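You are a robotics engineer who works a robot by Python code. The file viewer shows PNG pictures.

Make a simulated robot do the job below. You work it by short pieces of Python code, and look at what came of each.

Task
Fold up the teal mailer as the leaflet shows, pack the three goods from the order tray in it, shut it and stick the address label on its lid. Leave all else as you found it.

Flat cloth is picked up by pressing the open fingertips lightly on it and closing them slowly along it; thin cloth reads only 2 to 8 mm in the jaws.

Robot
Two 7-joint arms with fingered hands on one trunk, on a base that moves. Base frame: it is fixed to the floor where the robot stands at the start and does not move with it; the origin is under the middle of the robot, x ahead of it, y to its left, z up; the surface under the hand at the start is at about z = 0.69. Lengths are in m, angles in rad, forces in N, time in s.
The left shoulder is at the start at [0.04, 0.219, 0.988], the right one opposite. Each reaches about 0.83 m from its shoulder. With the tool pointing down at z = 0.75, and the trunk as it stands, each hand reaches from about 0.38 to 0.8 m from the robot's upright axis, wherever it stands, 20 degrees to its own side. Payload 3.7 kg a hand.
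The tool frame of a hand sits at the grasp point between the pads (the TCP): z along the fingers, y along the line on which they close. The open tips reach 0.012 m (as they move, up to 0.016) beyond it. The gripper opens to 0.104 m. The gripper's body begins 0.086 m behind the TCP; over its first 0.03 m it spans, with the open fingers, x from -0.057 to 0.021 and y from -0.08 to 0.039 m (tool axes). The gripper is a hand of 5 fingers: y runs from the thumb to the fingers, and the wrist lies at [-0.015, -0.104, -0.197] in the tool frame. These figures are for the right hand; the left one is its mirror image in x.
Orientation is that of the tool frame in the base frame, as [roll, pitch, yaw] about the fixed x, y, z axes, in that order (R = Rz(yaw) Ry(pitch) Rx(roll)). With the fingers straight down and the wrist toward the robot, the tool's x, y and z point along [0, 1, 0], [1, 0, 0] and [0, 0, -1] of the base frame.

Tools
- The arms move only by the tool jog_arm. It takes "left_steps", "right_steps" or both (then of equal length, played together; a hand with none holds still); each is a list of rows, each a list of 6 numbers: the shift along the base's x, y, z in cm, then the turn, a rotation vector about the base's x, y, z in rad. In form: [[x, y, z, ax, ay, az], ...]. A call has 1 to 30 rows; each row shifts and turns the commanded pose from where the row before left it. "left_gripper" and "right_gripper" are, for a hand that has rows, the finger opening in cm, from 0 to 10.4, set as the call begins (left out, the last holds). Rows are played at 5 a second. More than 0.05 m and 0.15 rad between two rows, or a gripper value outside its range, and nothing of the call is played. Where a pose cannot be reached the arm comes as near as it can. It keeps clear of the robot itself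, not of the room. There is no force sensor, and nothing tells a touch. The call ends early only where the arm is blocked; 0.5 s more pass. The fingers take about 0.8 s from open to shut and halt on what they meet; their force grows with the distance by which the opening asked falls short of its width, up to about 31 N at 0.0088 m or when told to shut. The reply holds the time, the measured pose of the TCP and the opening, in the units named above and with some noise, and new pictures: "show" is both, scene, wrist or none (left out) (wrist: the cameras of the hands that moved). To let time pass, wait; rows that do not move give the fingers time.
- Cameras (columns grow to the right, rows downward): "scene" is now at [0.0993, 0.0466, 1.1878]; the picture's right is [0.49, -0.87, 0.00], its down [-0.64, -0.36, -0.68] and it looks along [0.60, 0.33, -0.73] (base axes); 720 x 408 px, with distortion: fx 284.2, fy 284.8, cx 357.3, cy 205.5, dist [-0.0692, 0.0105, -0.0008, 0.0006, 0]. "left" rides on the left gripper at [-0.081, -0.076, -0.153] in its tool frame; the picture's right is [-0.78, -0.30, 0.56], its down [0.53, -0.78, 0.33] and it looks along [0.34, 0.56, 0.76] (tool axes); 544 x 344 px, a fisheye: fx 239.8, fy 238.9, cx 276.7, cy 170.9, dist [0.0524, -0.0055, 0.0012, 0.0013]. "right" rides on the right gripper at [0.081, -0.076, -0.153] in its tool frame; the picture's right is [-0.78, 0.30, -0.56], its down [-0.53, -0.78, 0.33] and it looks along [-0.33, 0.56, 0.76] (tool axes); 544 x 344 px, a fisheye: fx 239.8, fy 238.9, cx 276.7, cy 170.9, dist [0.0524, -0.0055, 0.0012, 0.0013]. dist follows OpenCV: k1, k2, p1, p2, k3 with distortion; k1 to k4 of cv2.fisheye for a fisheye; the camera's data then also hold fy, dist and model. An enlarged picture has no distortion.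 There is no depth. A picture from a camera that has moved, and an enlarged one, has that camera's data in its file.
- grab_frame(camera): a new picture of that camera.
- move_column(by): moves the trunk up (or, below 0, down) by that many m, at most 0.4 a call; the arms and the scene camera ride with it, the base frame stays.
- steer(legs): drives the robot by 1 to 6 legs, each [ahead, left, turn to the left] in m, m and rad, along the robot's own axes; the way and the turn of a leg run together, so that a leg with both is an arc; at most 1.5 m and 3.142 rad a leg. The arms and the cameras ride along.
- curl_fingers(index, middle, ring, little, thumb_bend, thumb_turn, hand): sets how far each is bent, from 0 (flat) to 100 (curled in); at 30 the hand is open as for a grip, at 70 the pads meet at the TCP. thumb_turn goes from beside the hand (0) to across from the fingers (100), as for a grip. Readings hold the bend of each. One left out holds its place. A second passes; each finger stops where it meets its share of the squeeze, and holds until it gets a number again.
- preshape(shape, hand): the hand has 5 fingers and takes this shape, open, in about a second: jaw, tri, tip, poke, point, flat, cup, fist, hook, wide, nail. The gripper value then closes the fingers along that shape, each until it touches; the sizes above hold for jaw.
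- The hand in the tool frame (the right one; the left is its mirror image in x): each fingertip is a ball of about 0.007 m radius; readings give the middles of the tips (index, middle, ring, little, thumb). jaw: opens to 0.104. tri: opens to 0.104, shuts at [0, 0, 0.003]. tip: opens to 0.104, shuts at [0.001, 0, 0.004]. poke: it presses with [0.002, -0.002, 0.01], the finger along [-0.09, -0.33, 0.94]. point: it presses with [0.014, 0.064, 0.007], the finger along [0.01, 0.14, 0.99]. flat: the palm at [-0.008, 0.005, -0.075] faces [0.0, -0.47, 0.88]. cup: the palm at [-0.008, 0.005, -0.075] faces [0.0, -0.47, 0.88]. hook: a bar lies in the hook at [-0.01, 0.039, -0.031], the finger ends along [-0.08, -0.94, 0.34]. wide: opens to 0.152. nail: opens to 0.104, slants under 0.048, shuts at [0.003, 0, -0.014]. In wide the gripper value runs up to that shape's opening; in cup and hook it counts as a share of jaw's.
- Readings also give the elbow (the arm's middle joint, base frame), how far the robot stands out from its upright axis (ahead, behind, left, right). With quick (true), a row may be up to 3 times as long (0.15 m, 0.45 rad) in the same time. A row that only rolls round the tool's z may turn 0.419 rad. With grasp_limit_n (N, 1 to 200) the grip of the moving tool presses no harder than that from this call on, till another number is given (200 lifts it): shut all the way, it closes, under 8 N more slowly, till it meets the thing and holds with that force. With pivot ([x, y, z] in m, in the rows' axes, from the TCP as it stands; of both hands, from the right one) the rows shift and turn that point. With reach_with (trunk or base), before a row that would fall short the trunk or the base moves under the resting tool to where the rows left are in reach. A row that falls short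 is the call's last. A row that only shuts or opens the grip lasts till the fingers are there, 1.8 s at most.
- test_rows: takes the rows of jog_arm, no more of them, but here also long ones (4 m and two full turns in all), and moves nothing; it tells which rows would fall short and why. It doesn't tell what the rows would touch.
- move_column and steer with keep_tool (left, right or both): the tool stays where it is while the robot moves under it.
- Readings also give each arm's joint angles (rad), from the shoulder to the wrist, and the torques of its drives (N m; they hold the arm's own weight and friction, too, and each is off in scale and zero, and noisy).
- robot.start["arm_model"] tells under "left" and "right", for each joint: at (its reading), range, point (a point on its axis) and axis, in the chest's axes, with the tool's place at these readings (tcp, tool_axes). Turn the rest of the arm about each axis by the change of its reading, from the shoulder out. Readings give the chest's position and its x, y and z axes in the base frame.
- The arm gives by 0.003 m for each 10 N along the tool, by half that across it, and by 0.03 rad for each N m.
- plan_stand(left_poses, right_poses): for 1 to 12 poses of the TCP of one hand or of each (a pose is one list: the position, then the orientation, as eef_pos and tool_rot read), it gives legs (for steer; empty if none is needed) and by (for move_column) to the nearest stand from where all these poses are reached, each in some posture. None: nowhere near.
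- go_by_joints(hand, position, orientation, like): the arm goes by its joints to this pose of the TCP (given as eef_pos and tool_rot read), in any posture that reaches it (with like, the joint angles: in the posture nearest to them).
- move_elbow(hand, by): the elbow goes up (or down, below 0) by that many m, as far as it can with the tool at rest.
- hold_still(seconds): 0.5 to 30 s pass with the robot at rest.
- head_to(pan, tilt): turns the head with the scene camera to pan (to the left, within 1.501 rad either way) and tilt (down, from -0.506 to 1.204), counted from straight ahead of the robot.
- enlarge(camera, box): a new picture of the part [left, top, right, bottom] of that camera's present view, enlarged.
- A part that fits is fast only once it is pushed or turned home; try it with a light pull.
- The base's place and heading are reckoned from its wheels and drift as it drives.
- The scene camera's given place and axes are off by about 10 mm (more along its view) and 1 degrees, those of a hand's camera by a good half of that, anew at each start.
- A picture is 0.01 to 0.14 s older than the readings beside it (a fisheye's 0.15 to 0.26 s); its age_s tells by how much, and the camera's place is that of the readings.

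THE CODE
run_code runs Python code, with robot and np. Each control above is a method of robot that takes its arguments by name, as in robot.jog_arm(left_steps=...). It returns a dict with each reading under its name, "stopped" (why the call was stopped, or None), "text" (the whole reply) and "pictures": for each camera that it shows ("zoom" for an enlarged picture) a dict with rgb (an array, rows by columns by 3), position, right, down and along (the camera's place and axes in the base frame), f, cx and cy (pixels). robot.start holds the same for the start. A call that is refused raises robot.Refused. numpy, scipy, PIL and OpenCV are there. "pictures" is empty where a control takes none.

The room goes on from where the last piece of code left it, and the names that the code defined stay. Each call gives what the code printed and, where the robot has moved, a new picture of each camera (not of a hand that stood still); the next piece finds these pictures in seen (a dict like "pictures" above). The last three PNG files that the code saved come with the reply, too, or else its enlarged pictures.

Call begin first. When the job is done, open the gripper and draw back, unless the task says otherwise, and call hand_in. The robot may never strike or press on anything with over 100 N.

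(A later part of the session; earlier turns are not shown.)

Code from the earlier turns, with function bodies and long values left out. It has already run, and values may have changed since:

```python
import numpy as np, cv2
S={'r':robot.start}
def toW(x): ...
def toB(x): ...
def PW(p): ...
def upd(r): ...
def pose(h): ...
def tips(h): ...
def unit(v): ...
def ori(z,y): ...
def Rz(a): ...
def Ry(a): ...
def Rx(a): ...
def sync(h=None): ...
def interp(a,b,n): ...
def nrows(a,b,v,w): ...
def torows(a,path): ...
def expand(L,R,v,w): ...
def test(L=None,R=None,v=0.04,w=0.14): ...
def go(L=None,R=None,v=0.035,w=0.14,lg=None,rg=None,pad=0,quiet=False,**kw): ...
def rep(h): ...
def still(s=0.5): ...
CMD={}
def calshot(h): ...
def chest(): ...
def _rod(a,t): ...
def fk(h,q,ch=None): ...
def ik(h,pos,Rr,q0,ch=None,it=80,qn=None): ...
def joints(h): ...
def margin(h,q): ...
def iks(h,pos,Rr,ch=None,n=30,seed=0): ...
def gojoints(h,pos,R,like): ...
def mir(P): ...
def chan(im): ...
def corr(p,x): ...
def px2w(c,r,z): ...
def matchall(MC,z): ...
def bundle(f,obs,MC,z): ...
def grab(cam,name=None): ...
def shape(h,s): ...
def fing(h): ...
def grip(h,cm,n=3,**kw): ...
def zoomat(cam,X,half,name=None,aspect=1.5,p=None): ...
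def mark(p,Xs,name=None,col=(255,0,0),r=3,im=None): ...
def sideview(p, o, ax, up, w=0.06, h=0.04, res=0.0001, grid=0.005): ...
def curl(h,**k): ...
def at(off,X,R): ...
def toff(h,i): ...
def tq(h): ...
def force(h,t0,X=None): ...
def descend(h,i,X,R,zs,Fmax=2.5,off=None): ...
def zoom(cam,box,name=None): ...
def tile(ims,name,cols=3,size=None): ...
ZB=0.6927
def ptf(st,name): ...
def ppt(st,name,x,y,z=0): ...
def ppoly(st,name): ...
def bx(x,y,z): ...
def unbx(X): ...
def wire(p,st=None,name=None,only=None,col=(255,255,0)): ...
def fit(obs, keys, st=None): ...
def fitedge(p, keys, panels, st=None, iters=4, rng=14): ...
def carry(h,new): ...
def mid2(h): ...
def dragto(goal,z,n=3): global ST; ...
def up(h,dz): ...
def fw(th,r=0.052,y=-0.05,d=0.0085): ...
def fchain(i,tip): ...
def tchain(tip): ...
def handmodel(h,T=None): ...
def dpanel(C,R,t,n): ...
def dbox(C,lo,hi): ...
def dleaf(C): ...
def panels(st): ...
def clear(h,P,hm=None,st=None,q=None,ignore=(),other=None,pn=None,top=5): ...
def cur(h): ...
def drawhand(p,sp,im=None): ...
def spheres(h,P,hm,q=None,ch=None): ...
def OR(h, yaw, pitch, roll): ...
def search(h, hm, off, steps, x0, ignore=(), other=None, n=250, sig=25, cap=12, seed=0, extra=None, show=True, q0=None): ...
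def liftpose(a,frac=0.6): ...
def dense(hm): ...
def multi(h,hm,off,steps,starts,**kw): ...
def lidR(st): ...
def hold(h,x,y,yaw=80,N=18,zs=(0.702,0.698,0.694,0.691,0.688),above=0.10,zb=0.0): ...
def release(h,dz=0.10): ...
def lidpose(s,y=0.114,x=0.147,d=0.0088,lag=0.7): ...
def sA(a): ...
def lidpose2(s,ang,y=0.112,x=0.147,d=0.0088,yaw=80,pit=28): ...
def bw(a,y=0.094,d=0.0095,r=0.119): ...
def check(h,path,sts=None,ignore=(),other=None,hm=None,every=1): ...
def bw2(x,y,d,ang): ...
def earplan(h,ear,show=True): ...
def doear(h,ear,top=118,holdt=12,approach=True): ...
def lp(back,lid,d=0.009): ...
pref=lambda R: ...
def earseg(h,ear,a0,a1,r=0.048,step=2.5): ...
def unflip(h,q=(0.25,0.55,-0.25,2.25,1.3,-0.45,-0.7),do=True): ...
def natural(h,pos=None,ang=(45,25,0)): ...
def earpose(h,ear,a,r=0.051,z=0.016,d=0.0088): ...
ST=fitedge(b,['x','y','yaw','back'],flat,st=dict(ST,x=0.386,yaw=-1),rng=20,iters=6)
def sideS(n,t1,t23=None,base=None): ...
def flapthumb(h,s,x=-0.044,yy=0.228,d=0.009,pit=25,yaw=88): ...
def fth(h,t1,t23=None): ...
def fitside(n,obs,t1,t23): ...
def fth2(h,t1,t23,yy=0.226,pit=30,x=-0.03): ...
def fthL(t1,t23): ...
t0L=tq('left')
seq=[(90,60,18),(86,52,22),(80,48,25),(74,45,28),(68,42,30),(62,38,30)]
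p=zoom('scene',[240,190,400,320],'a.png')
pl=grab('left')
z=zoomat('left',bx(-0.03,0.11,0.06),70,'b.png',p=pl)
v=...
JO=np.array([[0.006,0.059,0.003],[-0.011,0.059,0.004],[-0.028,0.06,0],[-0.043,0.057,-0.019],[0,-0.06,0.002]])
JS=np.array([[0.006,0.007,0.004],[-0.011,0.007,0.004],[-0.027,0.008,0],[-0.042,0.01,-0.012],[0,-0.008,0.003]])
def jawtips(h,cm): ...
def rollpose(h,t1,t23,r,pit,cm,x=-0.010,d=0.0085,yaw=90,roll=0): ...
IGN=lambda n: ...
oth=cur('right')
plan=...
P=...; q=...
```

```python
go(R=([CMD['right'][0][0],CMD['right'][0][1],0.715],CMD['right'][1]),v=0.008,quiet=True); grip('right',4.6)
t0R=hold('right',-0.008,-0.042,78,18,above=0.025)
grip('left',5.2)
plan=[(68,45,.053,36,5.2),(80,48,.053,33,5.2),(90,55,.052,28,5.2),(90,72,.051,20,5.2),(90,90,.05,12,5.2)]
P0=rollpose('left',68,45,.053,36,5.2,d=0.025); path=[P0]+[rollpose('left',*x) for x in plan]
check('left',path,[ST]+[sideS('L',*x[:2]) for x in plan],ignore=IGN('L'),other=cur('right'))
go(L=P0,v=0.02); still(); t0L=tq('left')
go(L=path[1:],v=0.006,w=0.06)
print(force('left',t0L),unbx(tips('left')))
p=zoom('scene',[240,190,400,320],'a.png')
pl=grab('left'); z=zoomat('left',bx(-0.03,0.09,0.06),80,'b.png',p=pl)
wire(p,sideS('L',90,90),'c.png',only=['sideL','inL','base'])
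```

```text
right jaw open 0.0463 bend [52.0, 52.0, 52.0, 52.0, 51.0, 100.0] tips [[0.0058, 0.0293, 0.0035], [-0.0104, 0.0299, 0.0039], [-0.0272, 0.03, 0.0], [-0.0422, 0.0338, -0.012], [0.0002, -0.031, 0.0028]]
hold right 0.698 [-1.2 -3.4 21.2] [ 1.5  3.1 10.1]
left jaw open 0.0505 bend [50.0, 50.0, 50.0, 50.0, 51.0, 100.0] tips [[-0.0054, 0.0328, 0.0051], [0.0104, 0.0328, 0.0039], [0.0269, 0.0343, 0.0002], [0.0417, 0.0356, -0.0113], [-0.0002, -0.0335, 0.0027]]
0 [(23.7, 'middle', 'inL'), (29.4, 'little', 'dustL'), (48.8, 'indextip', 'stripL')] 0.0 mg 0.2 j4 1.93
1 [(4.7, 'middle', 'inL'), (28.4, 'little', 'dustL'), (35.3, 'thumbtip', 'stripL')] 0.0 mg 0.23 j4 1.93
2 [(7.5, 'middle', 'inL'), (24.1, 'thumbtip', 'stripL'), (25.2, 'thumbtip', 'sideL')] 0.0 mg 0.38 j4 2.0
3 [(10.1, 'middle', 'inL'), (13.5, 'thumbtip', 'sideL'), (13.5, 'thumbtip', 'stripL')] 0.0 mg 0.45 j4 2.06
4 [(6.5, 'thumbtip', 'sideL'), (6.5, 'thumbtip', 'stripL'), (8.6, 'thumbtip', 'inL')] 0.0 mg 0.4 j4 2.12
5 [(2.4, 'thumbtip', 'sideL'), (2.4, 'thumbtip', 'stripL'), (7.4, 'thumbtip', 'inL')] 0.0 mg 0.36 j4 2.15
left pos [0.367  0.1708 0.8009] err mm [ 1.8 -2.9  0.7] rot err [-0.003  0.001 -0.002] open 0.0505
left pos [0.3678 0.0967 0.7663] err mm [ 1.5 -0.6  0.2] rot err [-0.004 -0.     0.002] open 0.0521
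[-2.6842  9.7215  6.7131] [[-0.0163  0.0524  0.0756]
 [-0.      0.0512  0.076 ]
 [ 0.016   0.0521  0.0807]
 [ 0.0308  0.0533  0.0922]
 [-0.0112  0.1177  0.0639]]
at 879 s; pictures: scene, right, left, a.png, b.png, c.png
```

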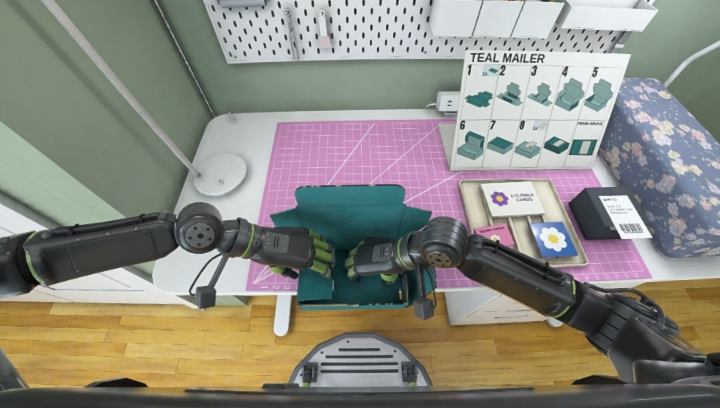

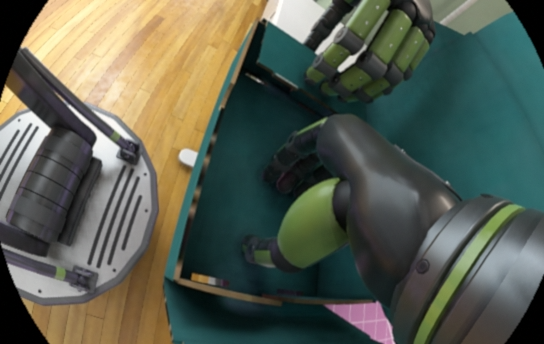

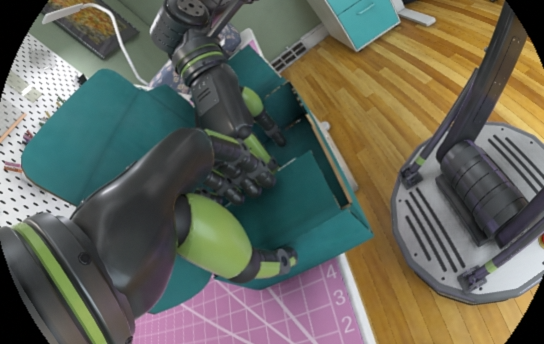

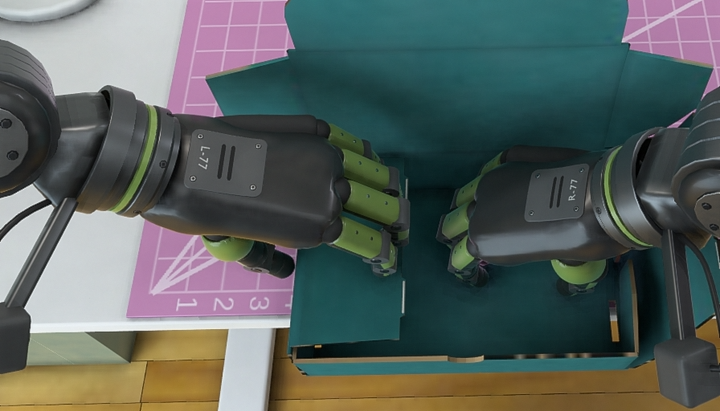

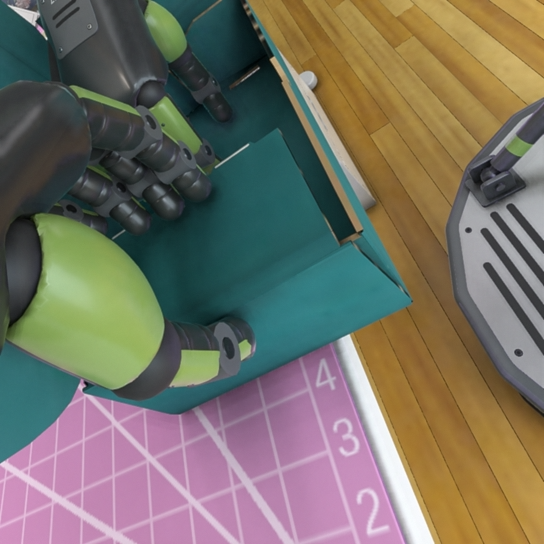

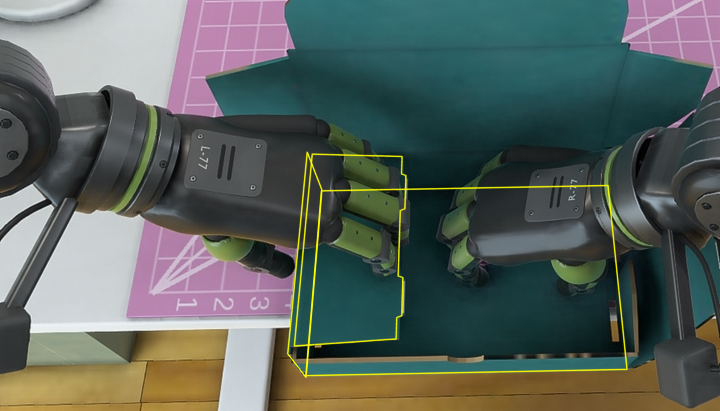

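```python
plan=[(90,100,.049,9,5.2),(90,112,.048,5,5.2),(90,125,.047,2,5.2)]
path=[rollpose('left',*x) for x in plan]
check('left',path,[sideS('L',*x[:2]) for x in plan],ignore=IGN('L'),other=cur('right'))
go(L=path,v=0.005,w=0.06)
print(force('left',t0L),unbx(tips('left')))
p=zoom('scene',[240,190,400,320],'a.png')
pl=grab('left'); z=zoomat('left',bx(-0.03,0.09,0.05),70,'b.png',p=pl)
pr=grab('right'); z2=zoomat('right',bx(-0.03,0.09,0.04),55,'c.png',p=pr)
```

```text
0 [(2.9, 'thumbtip', 'sideL'), (4.2, 'thumbtip', 'feL'), (4.3, 'thumbtip', 'stripL')] 0.0 mg 0.36 j4 2.16
1 [(3.9, 'thumbtip', 'feL'), (5.0, 'thumbtip', 'sideL'), (9.4, 'thumbtip', 'stripL')] 0.0 mg 0.36 j4 2.16
2 [(7.7, 'thumbtip', 'feL'), (9.2, 'thumbtip', 'sideL'), (13.6, 'littletip', 'inL')] 0.0 mg 0.36 j4 2.15
left pos [0.3687 0.1003 0.742 ] err mm [ 2.6 -2.6  0.2] rot err [-0.004 -0.003  0.001] open 0.0519
[-2.5959  9.5202  8.2143] [[-0.0153  0.0562  0.0455]
 [-0.0002  0.0577  0.0468]
 [ 0.0169  0.0549  0.0505]
 [ 0.0317  0.0541  0.0621]
 [-0.0102  0.1225  0.0453]]
at 880 s; pictures: scene, left, a.png, b.png, c.png
```

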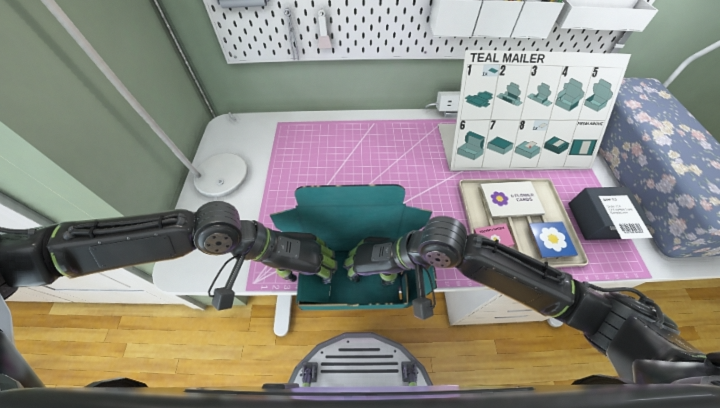

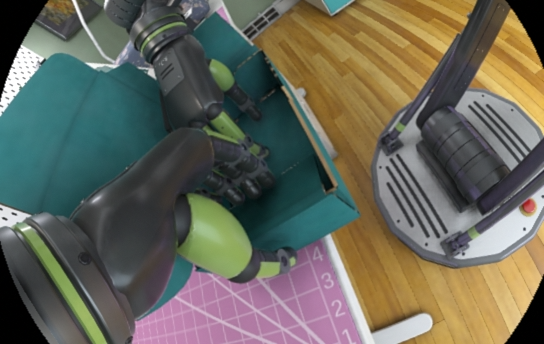

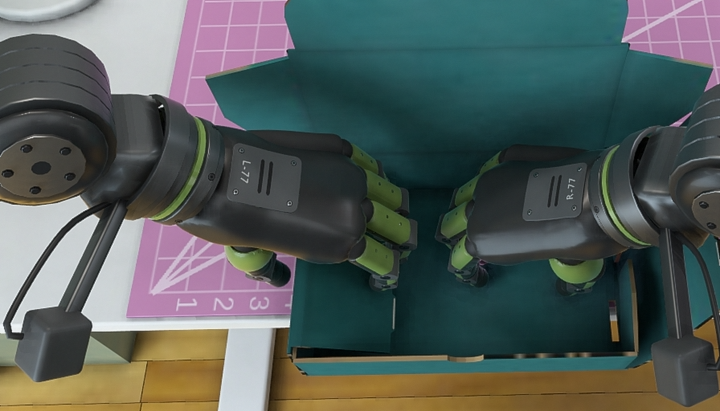

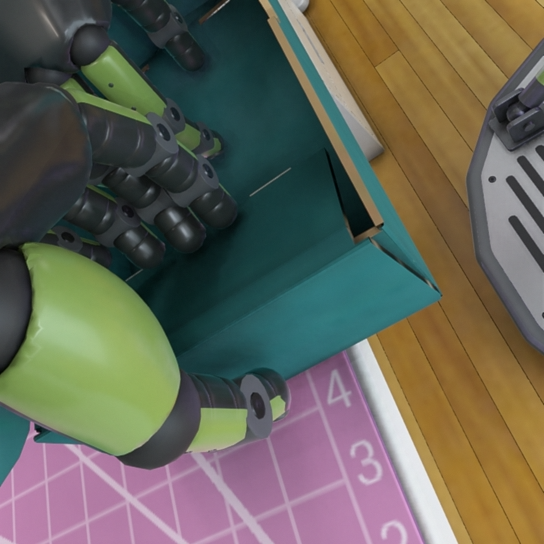

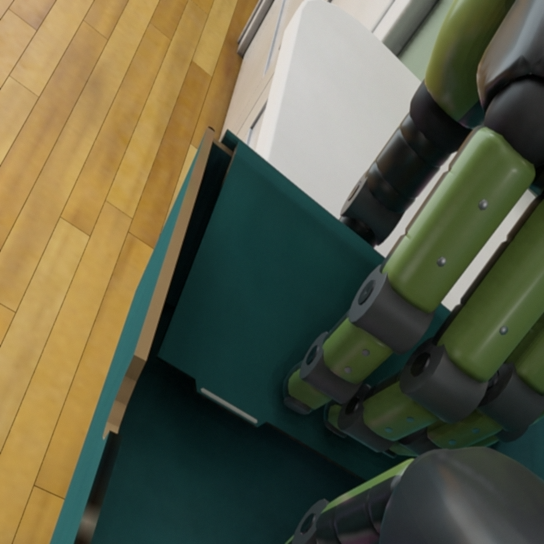

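```python
def rstep(h,t23,r,cm,pit=0,t1=90,**k):
    go(**{h[0].upper():rollpose(h,t1,t23,r,pit,cm,**k)},v=0.005,w=0.06,quiet=True); upd(robot.jog_arm(**{h+'_steps':[[0]*6]*2,h+'_gripper':cm}))
    T=unbx(tips(h)); print(t23,'open',S['r'][h+'_opening'],'F',np.round(force(h,T0[h]),1),'idx',np.round(T[0]*1000,1),'mid',np.round(T[1]*1000,1),'thumb',np.round(T[4]*1000,1))
T0={'left':t0L}
rstep('left',133,.0465,4.5,1); rstep('left',142,.046,3.8); rstep('left',152,.045,3.0); rstep('left',161,.0445,2.3)
p=zoom('scene',[240,190,400,320],'a.png')
pl=grab('left'); z=zoomat('left',bx(-0.03,0.09,0.05),70,'b.png',p=pl)
pr=grab('right'); z2=zoomat('right',bx(-0.03,0.09,0.03),50,'c.png',p=pr)
```

```text
133 open 0.0455 F [-2.9  8.2  6.7] idx [-18.2  59.1  41. ] mid [-0.2 57.7 39.8] thumb [-12.2 118.4  40.7]
142 open 0.0365 F [-3.7 11.3  8.2] idx [-19.3  66.9  35.5] mid [-2.6 64.7 34.9] thumb [-12.9 116.   35.5]
152 open 0.0307 F [-3.3 11.7  5.3] idx [-16.3  73.5  30.5] mid [ 0.9 71.3 29.3] thumb [-10.6 115.4  31.6]
161 open 0.0241 F [-4.4 14.8  9.1] idx [-17.1  79.5  25.4] mid [ 0.5 78.5 26.3] thumb [-10.3 114.7  26.7]
at 889 s; pictures: scene, left, a.png, b.png, c.png
```

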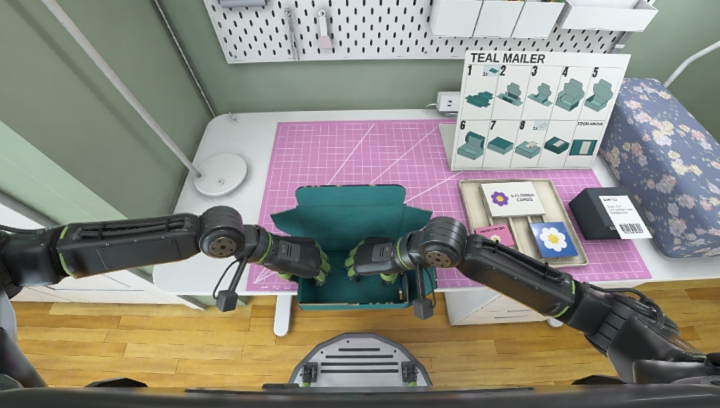

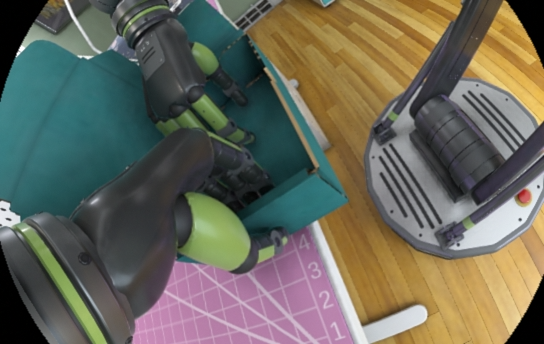

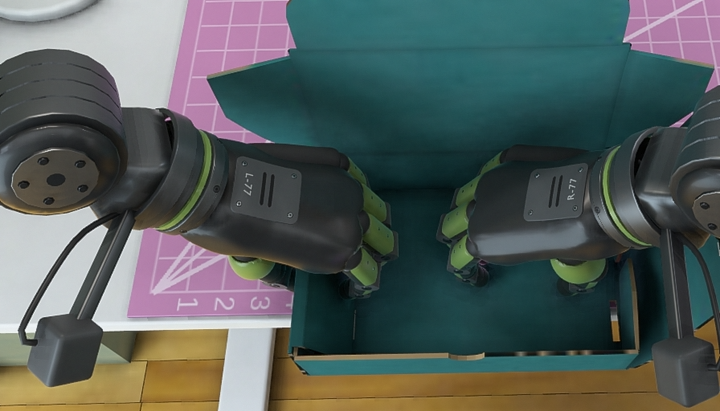

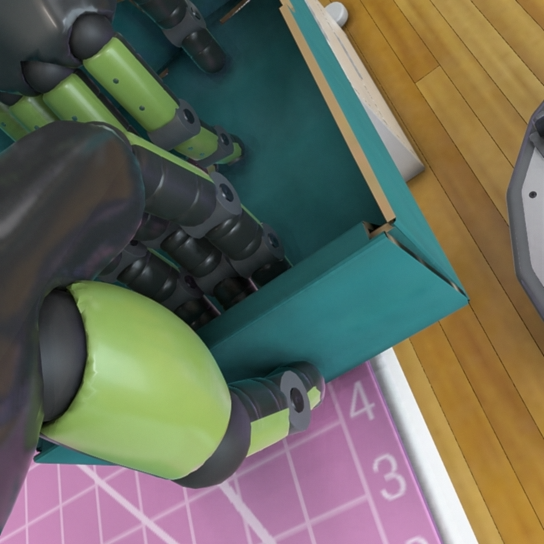

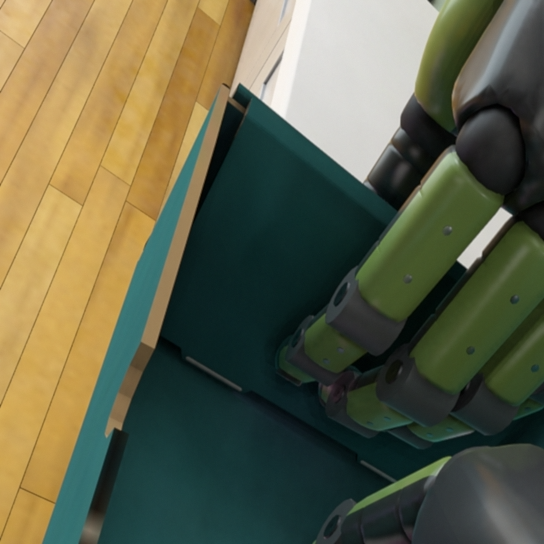

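```python
rstep('left',169,.044,1.65,d=0.007); rstep('left',177,.044,1.0,d=0.007)
pr=grab('right'); z1=zoomat('right',bx(-0.02,0.095,0.015),35,None,p=pr)
rstep('left',181,.044,0.55,d=0.007)
p=zoom('scene',[270,230,350,315],'a.png')
pl=grab('left'); z=zoomat('left',bx(-0.03,0.09,0.05),60,'b.png',p=pl)
pr=grab('right'); z2=zoomat('right',bx(-0.02,0.095,0.015),35,None,p=pr); tile([z1,z2],'c.png',2)
```

```text
169 open 0.0202 F [-3.1 12.  12.4] idx [-16.1  82.9  25.3] mid [ 0.5 82.8 25.2] thumb [-10.5 114.1  26.4]
177 open 0.0177 F [-3.3 12.5 14.6] idx [-16.6  90.5  23.4] mid [-0.8 88.7 23.9] thumb [-11.5 115.9  25.1]
181 open 0.0104 F [-2.9 15.8 14.6] idx [-14.9  95.8  22.3] mid [ 2.5 94.3 22.9] thumb [ -9.3 112.6  24.6]
at 894 s; pictures: scene, left, a.png, b.png, c.png
```

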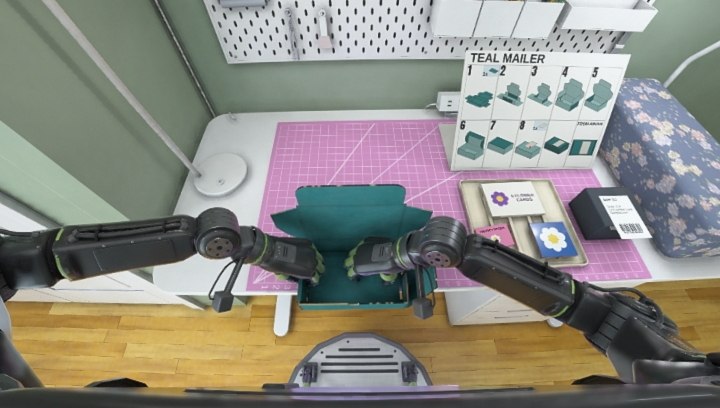

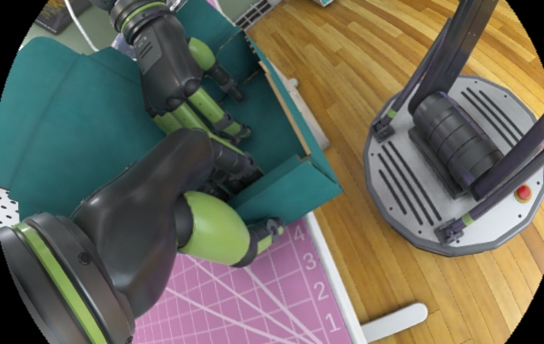

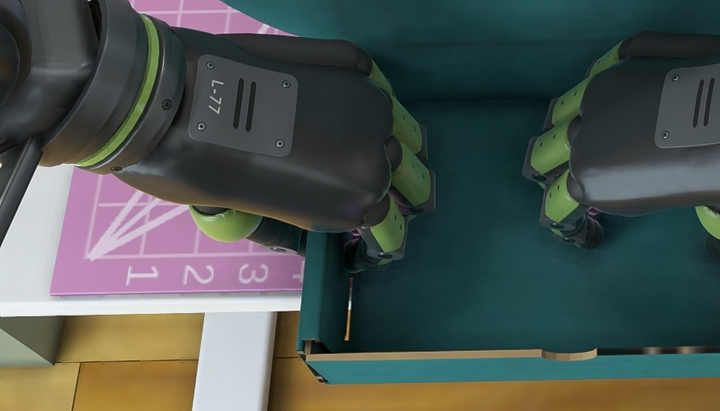

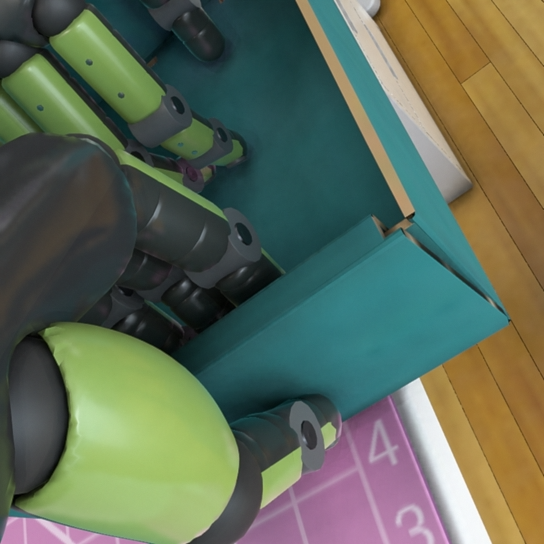

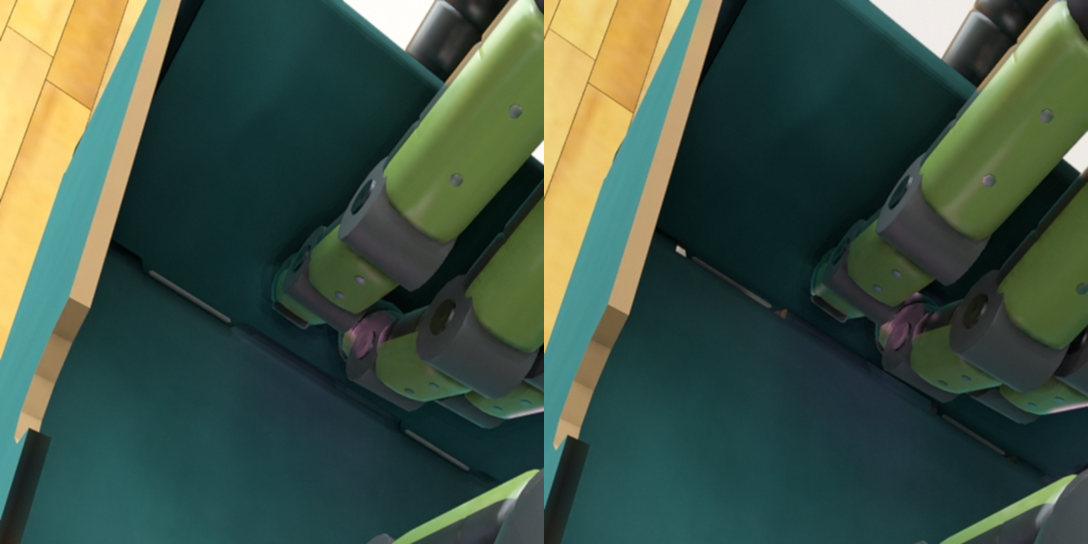

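```python
still(8); print(S['r']['left_opening'])
grip('left',2.0); grip('left',4.0)
pr=grab('right'); z2=zoomat('right',bx(-0.02,0.095,0.015),35,'c.png',p=pr)
go(L=up('left',0.10),v=0.015); go(L=(CMD['left'][0]+[0,0.07,0.02],CMD['left'][1]))
p=zoom('scene',[275,230,345,315],'a.png')
pl=grab('left'); z=zoomat('left',bx(-0.0,0.10,0.04),60,'b.png',p=pl)
```

```text
0.012
left jaw open 0.0185 bend [68.0, 67.0, 66.0, 65.0, 63.0, 100.0] tips [[-0.0059, 0.0118, 0.0032], [0.0113, 0.0124, 0.002], [0.027, 0.0138, -0.002], [0.0424, 0.0161, -0.0124], [-0.0003, -0.0128, 0.0021]]
left jaw open 0.0406 bend [55.0, 55.0, 55.0, 54.0, 55.0, 100.0] tips [[-0.006, 0.0271, 0.004], [0.011, 0.0272, 0.0035], [0.0268, 0.0267, -0.0001], [0.0415, 0.0298, -0.0116], [0.0008, -0.0281, 0.0035]]
left pos [0.368  0.1117 0.8167] err mm [ 2.  -4.5  0.6] rot err [-0.005 -0.002  0.001] open 0.0406
left pos [0.369  0.1837 0.8385] err mm [ 3.  -2.5  2.4] rot err [-0.006  0.001 -0.004] open 0.0406
at 907 s; pictures: scene, left, c.png, a.png, b.png
```

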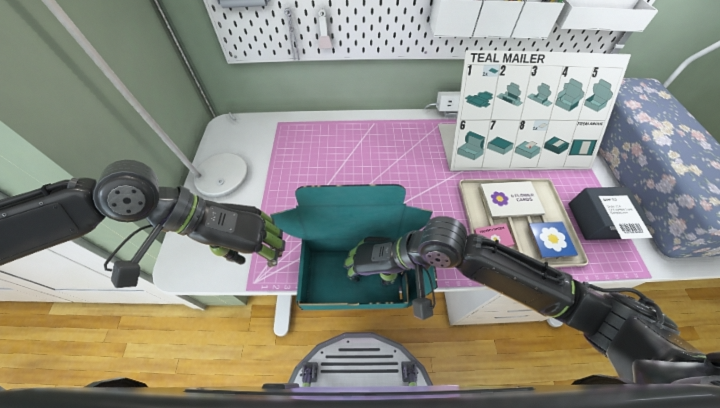

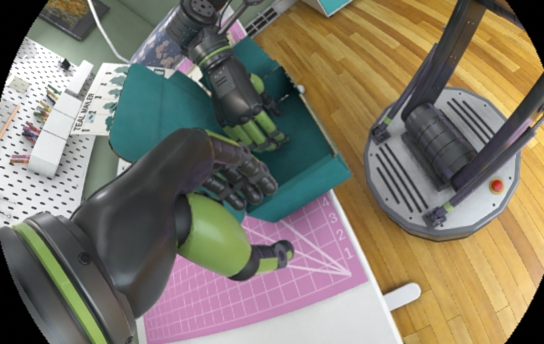

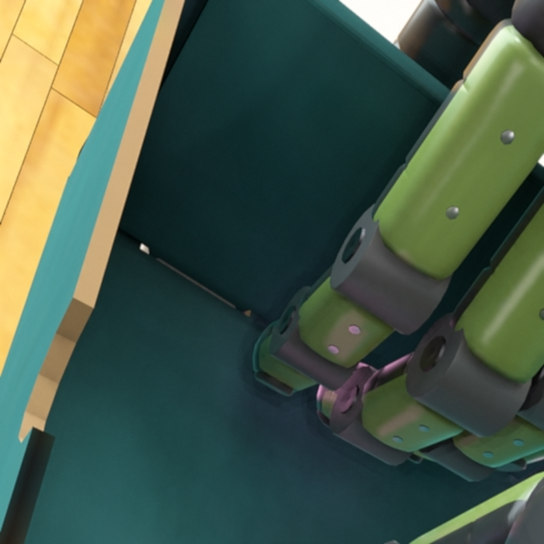

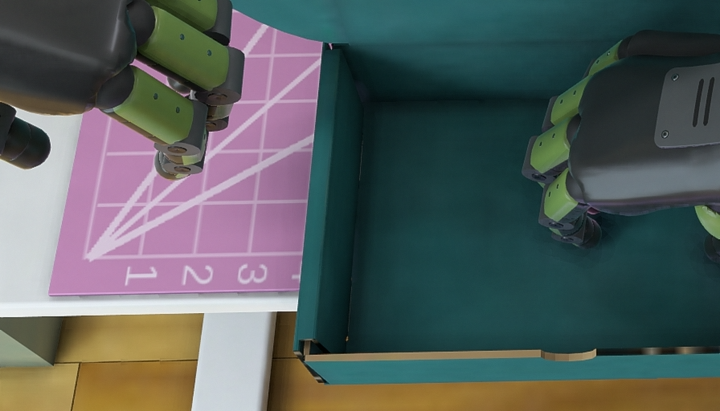

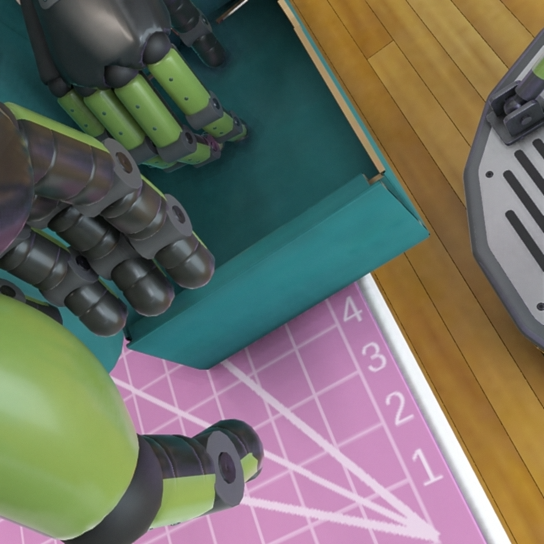

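```python
ST.update(sideL=90,stripL=90,inL=90,feL=90,beL=90)
release('right',0.15)
P=(np.array([0.36,-0.20,0.88]),OR('right',88,20,0)); go(R=[(np.array([0.365,-0.12,0.875]),OR('right',82,5,0)),P])
p=zoom('scene',[275,170,455,320],'a.png')
st=fitedge(p,['x','y','yaw','lid'],['lid','tuck','dustL','dustR'],dict(ST))
wire(p,st,'b.png')
grip('right',5.2)
q=joints('right')
for t1,t23,r,pit in [(67.6,10,.054,60),(67.6,10,.054,50),(67.6,10,.056,40),(80,18,.054,50),(80,18,.054,40),(90,28,.053,42),(90,28,.053,32),(90,42,.053,32)]:
    P=rollpose('right',t1,t23,r,pit,5.2); q,e=ik('right',*P,q,qn=q)
    print(t1,t23,pit,clear('right',P,dense(handmodel('right')),st=sideS('R',t1,t23),q=q,ignore=IGN('R'),top=4),round(margin('right',q).min(),2),np.round(q,2))
```

```text
right pos [ 0.3643 -0.1983  0.8797] err mm [ 4.3  1.7 -0.3] rot err [ 0.002 -0.     0.001] open 0.0451
{'x': 0.3799, 'y': 0.0109, 'yaw': 1.0, 'lid': -1.2} n 87 med px 0.48
right jaw open 0.0508 bend [50.0, 50.0, 50.0, 50.0, 51.0, 100.0] tips [[0.0055, 0.033, 0.0044], [-0.0109, 0.0326, 0.004], [-0.0267, 0.0331, -0.0002], [-0.0429, 0.0364, -0.012], [0.0003, -0.0333, 0.0027]]
67.6 10 60 [(2.4, 'middle', 'inR'), (24.0, 'wrist', 'goods'), (31.8, 'littletip', 'dustR'), (37.3, 'wrist', 'tray')] 0.4 [-0.08  0.76 -0.31  1.57  2.46 -1.4  -1.89]
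67.6 10 50 [(0.1, 'middle', 'inR'), (31.1, 'littletip', 'dustR'), (45.6, 'indextip', 'stripR'), (51.6, 'indextip', 'sideR')] 0.49 [-0.1   0.86 -0.31  1.71  2.37 -1.26 -1.79]
67.6 10 40 [(-0.3, 'middle', 'inR'), (30.6, 'littletip', 'dustR'), (47.5, 'indextip', 'stripR'), (53.5, 'indextip', 'sideR')] 0.61 [-0.09  0.96 -0.32  1.85  2.26 -1.14 -1.65]
80 18 50 [(4.9, 'middle', 'inR'), (28.3, 'little', 'dustR'), (36.1, 'thumbtip', 'stripR'), (37.1, 'thumbtip', 'sideR')] 0.55 [-0.08  0.82 -0.35  1.79  2.31 -1.18 -1.73]
80 18 40 [(2.5, 'middle', 'inR'), (28.3, 'little', 'dustR'), (39.4, 'littletip', 'lid'), (45.4, 'thumbtip', 'stripR')] 0.59 [-0.05  0.92 -0.38  1.92  2.18 -1.07 -1.57]
90 28 42 [(7.3, 'middle', 'inR'), (24.9, 'thumbtip', 'stripR'), (25.2, 'thumbtip', 'sideR'), (25.9, 'palm', 'dustR')] 0.59 [-0.02  0.85 -0.44  1.92  2.13 -1.03 -1.55]
90 28 32 [(4.9, 'middle', 'inR'), (28.0, 'little', 'dustR'), (28.9, 'little', 'lid'), (34.2, 'thumbtip', 'stripR')] 0.47 [ 0.06  0.92 -0.49  2.04  1.94 -0.96 -1.31]
90 42 32 [(8.2, 'middle', 'inR'), (21.2, 'thumbtip', 'stripR'), (21.7, 'thumbtip', 'sideR'), (25.3, 'palm', 'dustR')] 0.47 [ 0.08  0.89 -0.53  2.04  1.9  -0.95 -1.29]
at 913 s; pictures: scene, right, a.png, b.png
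```

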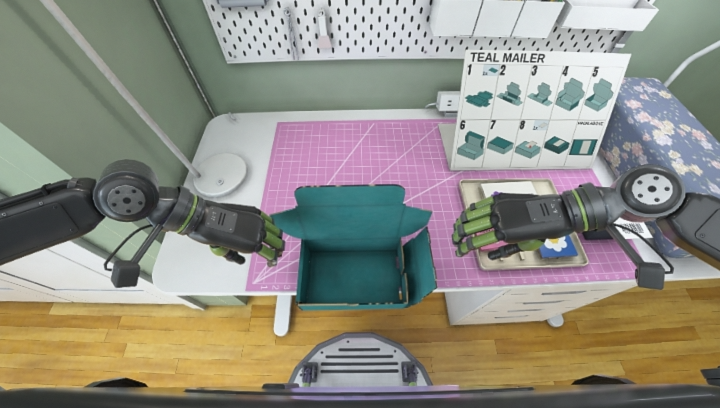

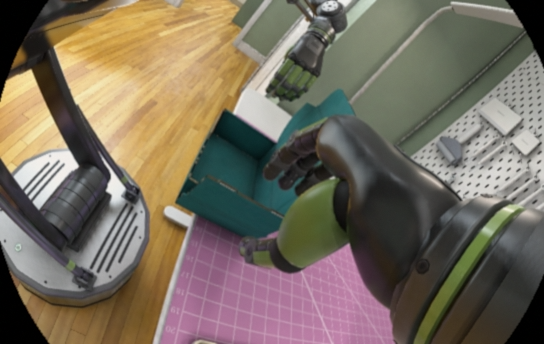

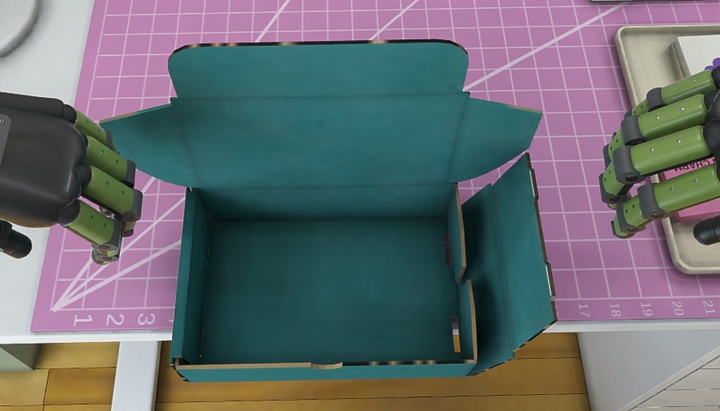

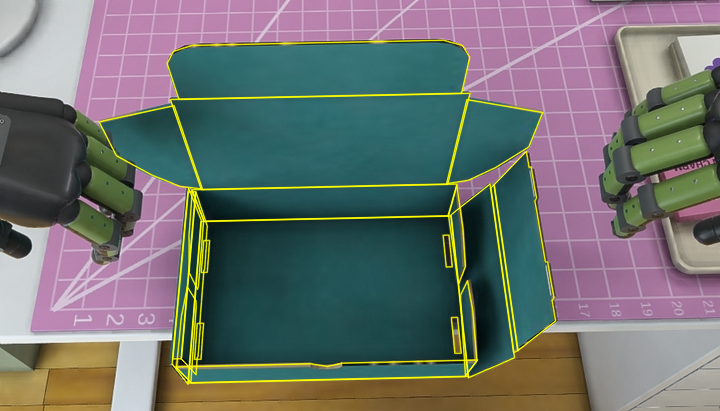

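```python
ST.update(st); grip('left',4.6)
R=Rz(ST['yaw'])*OR('left',78,0,0); X=bx(-0.008,0.040,0)
B=(np.array([X[0],X[1],ZB+0.11]),R); C=(np.array([X[0],X[1],0.706]),R)
check('left',interp(CMD['left'],B,3)+interp(B,C,3),other=cur('right'))
t0h=hold('left',-0.008,0.040,78,18,above=0.11)
plan=[(67.6,10,.054,46,5.2),(74,14,.054,45,5.2),(82,19,.054,44,5.2),(90,28,.053,40,5.2),(90,42,.053,33,5.2),(90,55,.052,28,5.2),(90,72,.051,20,5.2),(90,90,.05,12,5.2)]
P0=rollpose('right',67.6,10,.054,46,5.2,d=0.03); path=[P0]+[rollpose('right',*x) for x in plan]
check('right',interp(CMD['right'],P0,2)[:1]+path,[ST]*2+[sideS('R',*x[:2]) for x in plan],ignore=IGN('R'),other=cur('left'))
go(R=P0,v=0.02); still(); T0['right']=tq('right')
go(R=path[1:6],v=0.006,w=0.06)
print(force('right',T0['right']),unbx(tips('right')))
p=zoom('scene',[320,190,480,320],'a.png')
wire(p,sideS('R',90,42),'c.png',only=['sideR','inR','base'])
```

```text
left jaw open 0.0461 bend [53.0, 52.0, 53.0, 52.0, 53.0, 100.0] tips [[-0.0062, 0.0299, 0.0041], [0.0106, 0.03, 0.0041], [0.0272, 0.0303, 0.0001], [0.0423, 0.0331, -0.0118], [0.0006, -0.0309, 0.0028]]
0 [(23.6, 'little', 'lid'), (23.7, 'little', 'dustL'), (24.0, 'little', 'tuck')] 0.0 mg 0.19 j4 2.33
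1 [(19.0, 'palm', 'tuck'), (19.8, 'little', 'lid'), (30.6, 'palm', 'dustL')] 0.0 mg 0.18 j4 2.33
2 [(16.2, 'little', 'lid'), (16.9, 'palm', 'tuck'), (39.0, 'palm', 'dustL')] 0.0 mg 0.2 j4 2.31
3 [(15.6, 'little', 'lid'), (21.3, 'thumbtip', 'inL'), (21.3, 'thumbtip', 'stripL')] 0.0 mg 0.26 j4 2.25
4 [(3.8, 'thumb', 'inL'), (4.0, 'thumb', 'stripL'), (8.8, 'thumb', 'feL')] 0.0 mg 0.33 j4 2.18
5 [(0.6, 'thumb', 'inL'), (0.6, 'thumb', 'stripL'), (0.7, 'indextip', 'base')] 0.0 mg 0.41 j4 2.11
hold left 0.698 [-1.6  2.9 20.1] [ 1.4 -3.8  8.3]
0 [(40.3, 'middle', 'inR'), (45.1, 'littletip', 'dustR'), (86.7, 'littletip', 'lid')] 0.0 mg 0.51 j4 2.0
1 [(18.4, 'middle', 'inR'), (41.4, 'littletip', 'dustR'), (51.5, 'thumb', 'tray')] 0.0 mg 0.48 j4 1.7
2 [(-0.8, 'middle', 'inR'), (30.8, 'littletip', 'dustR'), (45.6, 'indextip', 'stripR')] 0.0 mg 0.51 j4 1.76
3 [(1.3, 'middle', 'inR'), (28.9, 'little', 'dustR'), (45.6, 'indextip', 'stripR')] 0.0 mg 0.55 j4 1.81
4 [(4.2, 'middle', 'inR'), (28.2, 'little', 'dustR'), (36.8, 'littletip', 'lid')] 0.0 mg 0.61 j4 1.87
5 [(6.8, 'middle', 'inR'), (26.3, 'palm', 'dustR'), (26.7, 'thumbtip', 'stripR')] 0.0 mg 0.57 j4 1.94
6 [(8.4, 'middle', 'inR'), (20.3, 'thumbtip', 'stripR'), (20.7, 'thumbtip', 'sideR')] 0.0 mg 0.49 j4 2.02
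7 [(10.1, 'middle', 'inR'), (13.4, 'thumbtip', 'sideR'), (13.4, 'thumbtip', 'stripR')] 0.0 mg 0.46 j4 2.06
8 [(6.3, 'thumbtip', 'sideR'), (6.3, 'thumbtip', 'stripR'), (8.4, 'thumbtip', 'inR')] 0.0 mg 0.41 j4 2.11
9 [(2.2, 'thumbtip', 'sideR'), (2.2, 'thumbtip', 'stripR'), (7.2, 'thumbtip', 'inR')] 0.0 mg 0.38 j4 2.13
right pos [ 0.3736 -0.1892  0.7828] err mm [2.8 0.3 0. ] rot err [ 0.003 -0.001  0.001] open 0.0508
right pos [ 0.3719 -0.0957  0.7923] err mm [ 2.7 -0.6 -0.2] rot err [ 0.007 -0.001 -0.001] open 0.051
[-2.3384 -8.3406  3.1121] [[-0.0147 -0.0765  0.1145]
 [ 0.0011 -0.077   0.1142]
 [ 0.0169 -0.0789  0.118 ]
 [ 0.0331 -0.0827  0.1297]
 [-0.0095 -0.1331  0.0782]]
at 927 s; pictures: scene, right, left, a.png, c.png
```

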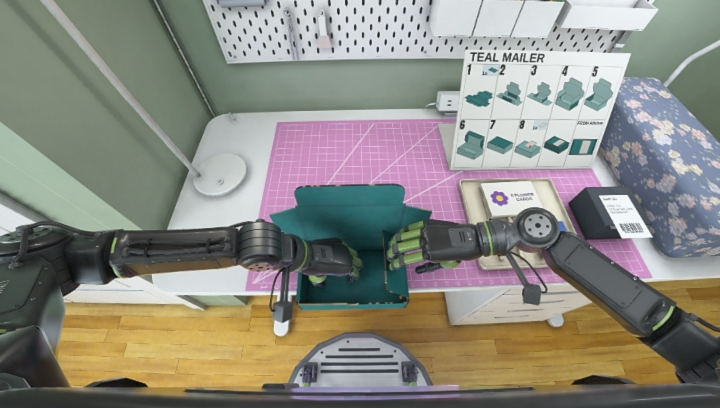

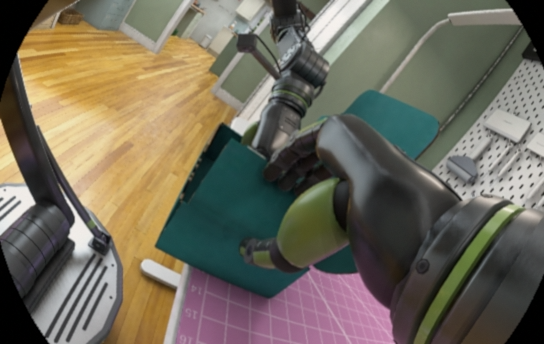

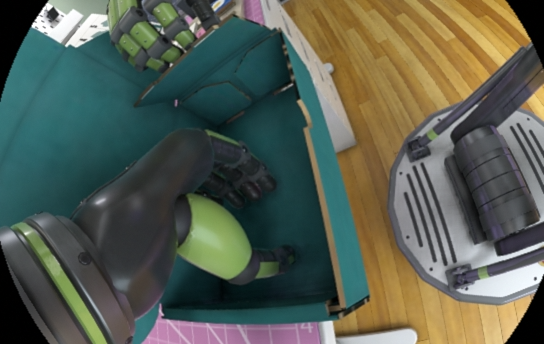

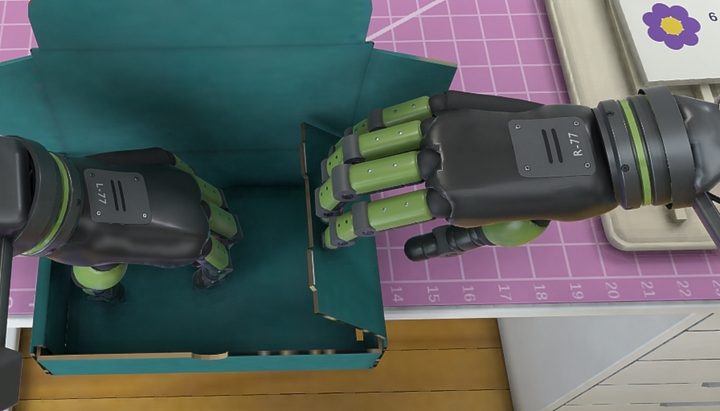

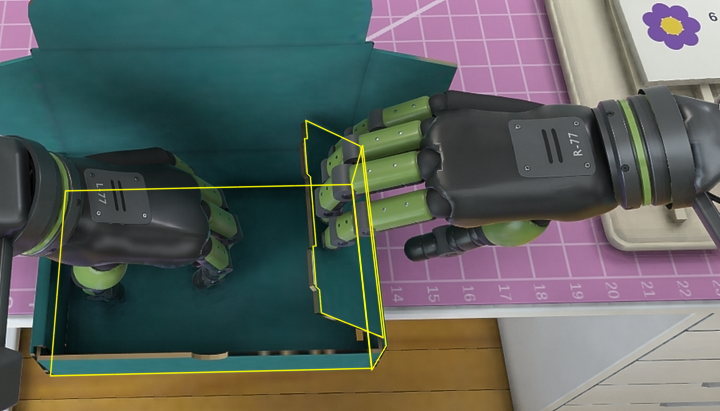

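```python
plan=[(90,55,.052,28,5.2),(90,72,.051,20,5.2),(90,90,.05,12,5.2),(90,100,.049,9,5.2),(90,112,.048,5,5.2),(90,125,.047,2,5.2)]
path=[rollpose('right',*x,x=-0.012) for x in plan]
check('right',path,[sideS('R',*x[:2]) for x in plan],ignore=IGN('R'),other=cur('left'))
go(R=path[:3],v=0.006,w=0.06); print(force('right',T0['right']))
z0=zoom('scene',[340,220,440,320])
go(R=path[3:],v=0.005,w=0.06)
print(force('right',T0['right']),unbx(tips('right')))
p=zoom('scene',[340,220,440,320]); tile([z0,p],'a.png',2)
pl=grab('left'); z=zoomat('left',bx(-0.03,-0.09,0.04),55,'b.png',p=pl)
```

```text
0 [(10.1, 'middle', 'inR'), (13.3, 'thumbtip', 'sideR'), (13.3, 'thumbtip', 'stripR')] 0.0 mg 0.45 j4 2.07
1 [(6.5, 'thumbtip', 'sideR'), (6.5, 'thumbtip', 'stripR'), (8.8, 'thumbtip', 'inR')] 0.0 mg 0.4 j4 2.12
2 [(2.8, 'thumbtip', 'sideR'), (2.8, 'thumbtip', 'stripR'), (7.9, 'thumbtip', 'inR')] 0.0 mg 0.37 j4 2.14
3 [(3.3, 'thumbtip', 'sideR'), (4.9, 'thumbtip', 'stripR'), (5.5, 'thumbtip', 'feR')] 0.0 mg 0.37 j4 2.14
4 [(5.5, 'thumbtip', 'sideR'), (6.2, 'thumbtip', 'feR'), (10.1, 'thumbtip', 'stripR')] 0.0 mg 0.37 j4 2.14
5 [(9.7, 'thumbtip', 'sideR'), (10.3, 'thumbtip', 'feR'), (14.6, 'littletip', 'inR')] 0.0 mg 0.38 j4 2.13
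right pos [ 0.3698 -0.0727  0.7663] err mm [2.9 2.8 0.2] rot err [ 0.004  0.001 -0.003] open 0.0526
[ -4.3985 -10.6146   6.4898]
right pos [ 0.3684 -0.0789  0.7415] err mm [ 1.4  2.2 -0.3] rot err [ 0.002 -0.001 -0.005] open 0.053
[-4.6122 -6.6583  4.8203] [[-0.0192 -0.0563  0.0466]
 [-0.0026 -0.0556  0.0458]
 [ 0.0138 -0.0567  0.0502]
 [ 0.03   -0.0539  0.0622]
 [-0.0129 -0.1235  0.0444]]
at 931 s; pictures: scene, right, a.png, b.png
```

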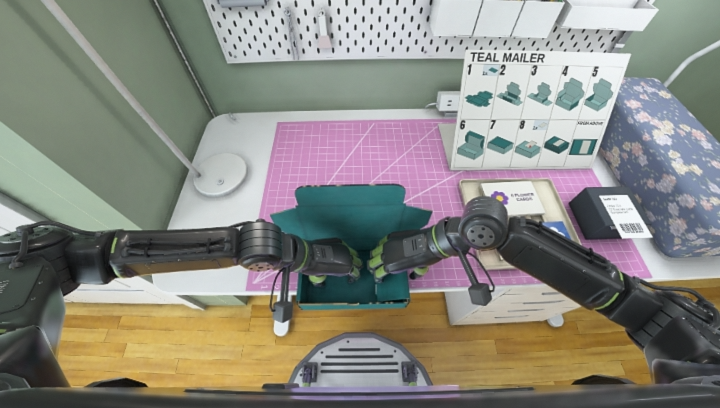

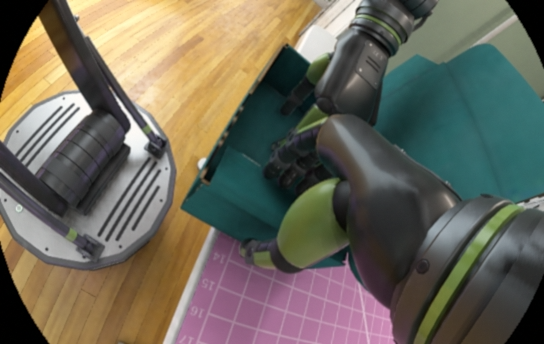

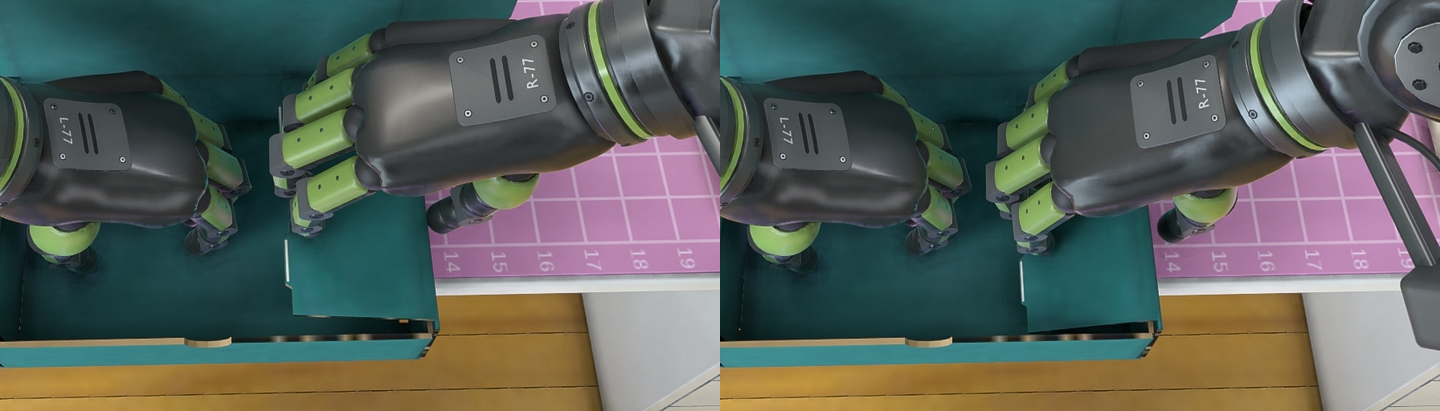

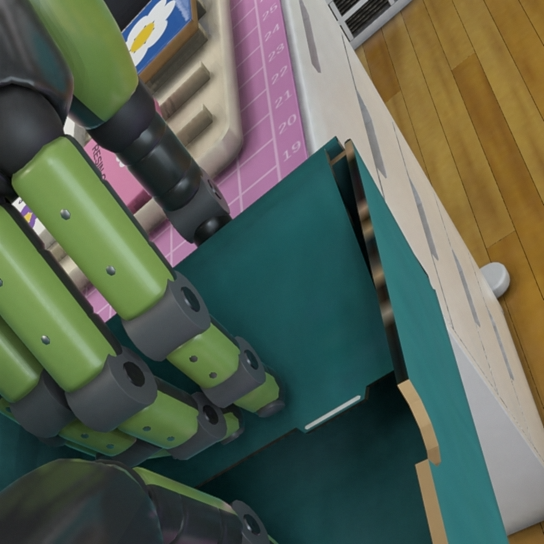

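```python
k=dict(x=-0.010)
rstep('right',133,.0465,4.5,1,**k); rstep('right',142,.046,3.8,**k); rstep('right',152,.045,3.0,d=0.008,**k); rstep('right',161,.0445,2.3,d=0.0075,**k)
rstep('right',169,.044,1.65,d=0.007,**k); rstep('right',177,.044,1.0,d=0.007,**k)
pl=grab('left'); z1=zoomat('left',bx(-0.02,-0.095,0.015),35,None,p=pl)
rstep('right',181,.044,0.55,d=0.007,**k)
p=zoom('scene',[355,230,435,315],'a.png')
pl=grab('left'); z2=zoomat('left',bx(-0.02,-0.095,0.015),35,None,p=pl); tile([z1,z2],'c.png',2)
```

```text
133 open 0.0445 F [-4.6 -6.5  5.2] idx [-18.1 -59.4  42.9] mid [ -0.8 -58.6  42.9] thumb [ -11.8 -119.3   42. ]
142 open 0.0365 F [-3.8 -9.1  3.1] idx [-16.3 -68.4  33.4] mid [  0.2 -66.   34.5] thumb [ -11.1 -115.4   35.5]
152 open 0.03 F [ -3.3 -10.4   3. ] idx [-16.6 -75.   28.8] mid [ -0.6 -74.8  28.5] thumb [ -11.2 -114.9   29. ]
161 open 0.0228 F [ -3.9 -11.9   6.1] idx [-14.8 -81.   25.9] mid [  1.5 -80.9  24.8] thumb [  -9.5 -115.1   26.4]
169 open 0.02 F [-3.8 -7.1  6.5] idx [-16.1 -82.4  21.7] mid [  0.7 -81.7  22.7] thumb [ -10.5 -116.1   23.6]
177 open 0.0156 F [ -3.7 -14.8   6.2] idx [-15.6 -95.5  20.7] mid [  0.6 -93.7  20.8] thumb [ -10.1 -113.5   22.6]
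181 open 0.011 F [ -4.1 -13.4   9.7] idx [-16.4 -95.9  21.8] mid [  0.4 -96.1  21.7] thumb [ -11.5 -113.9   23. ]
at 944 s; pictures: scene, right, a.png, c.png
```

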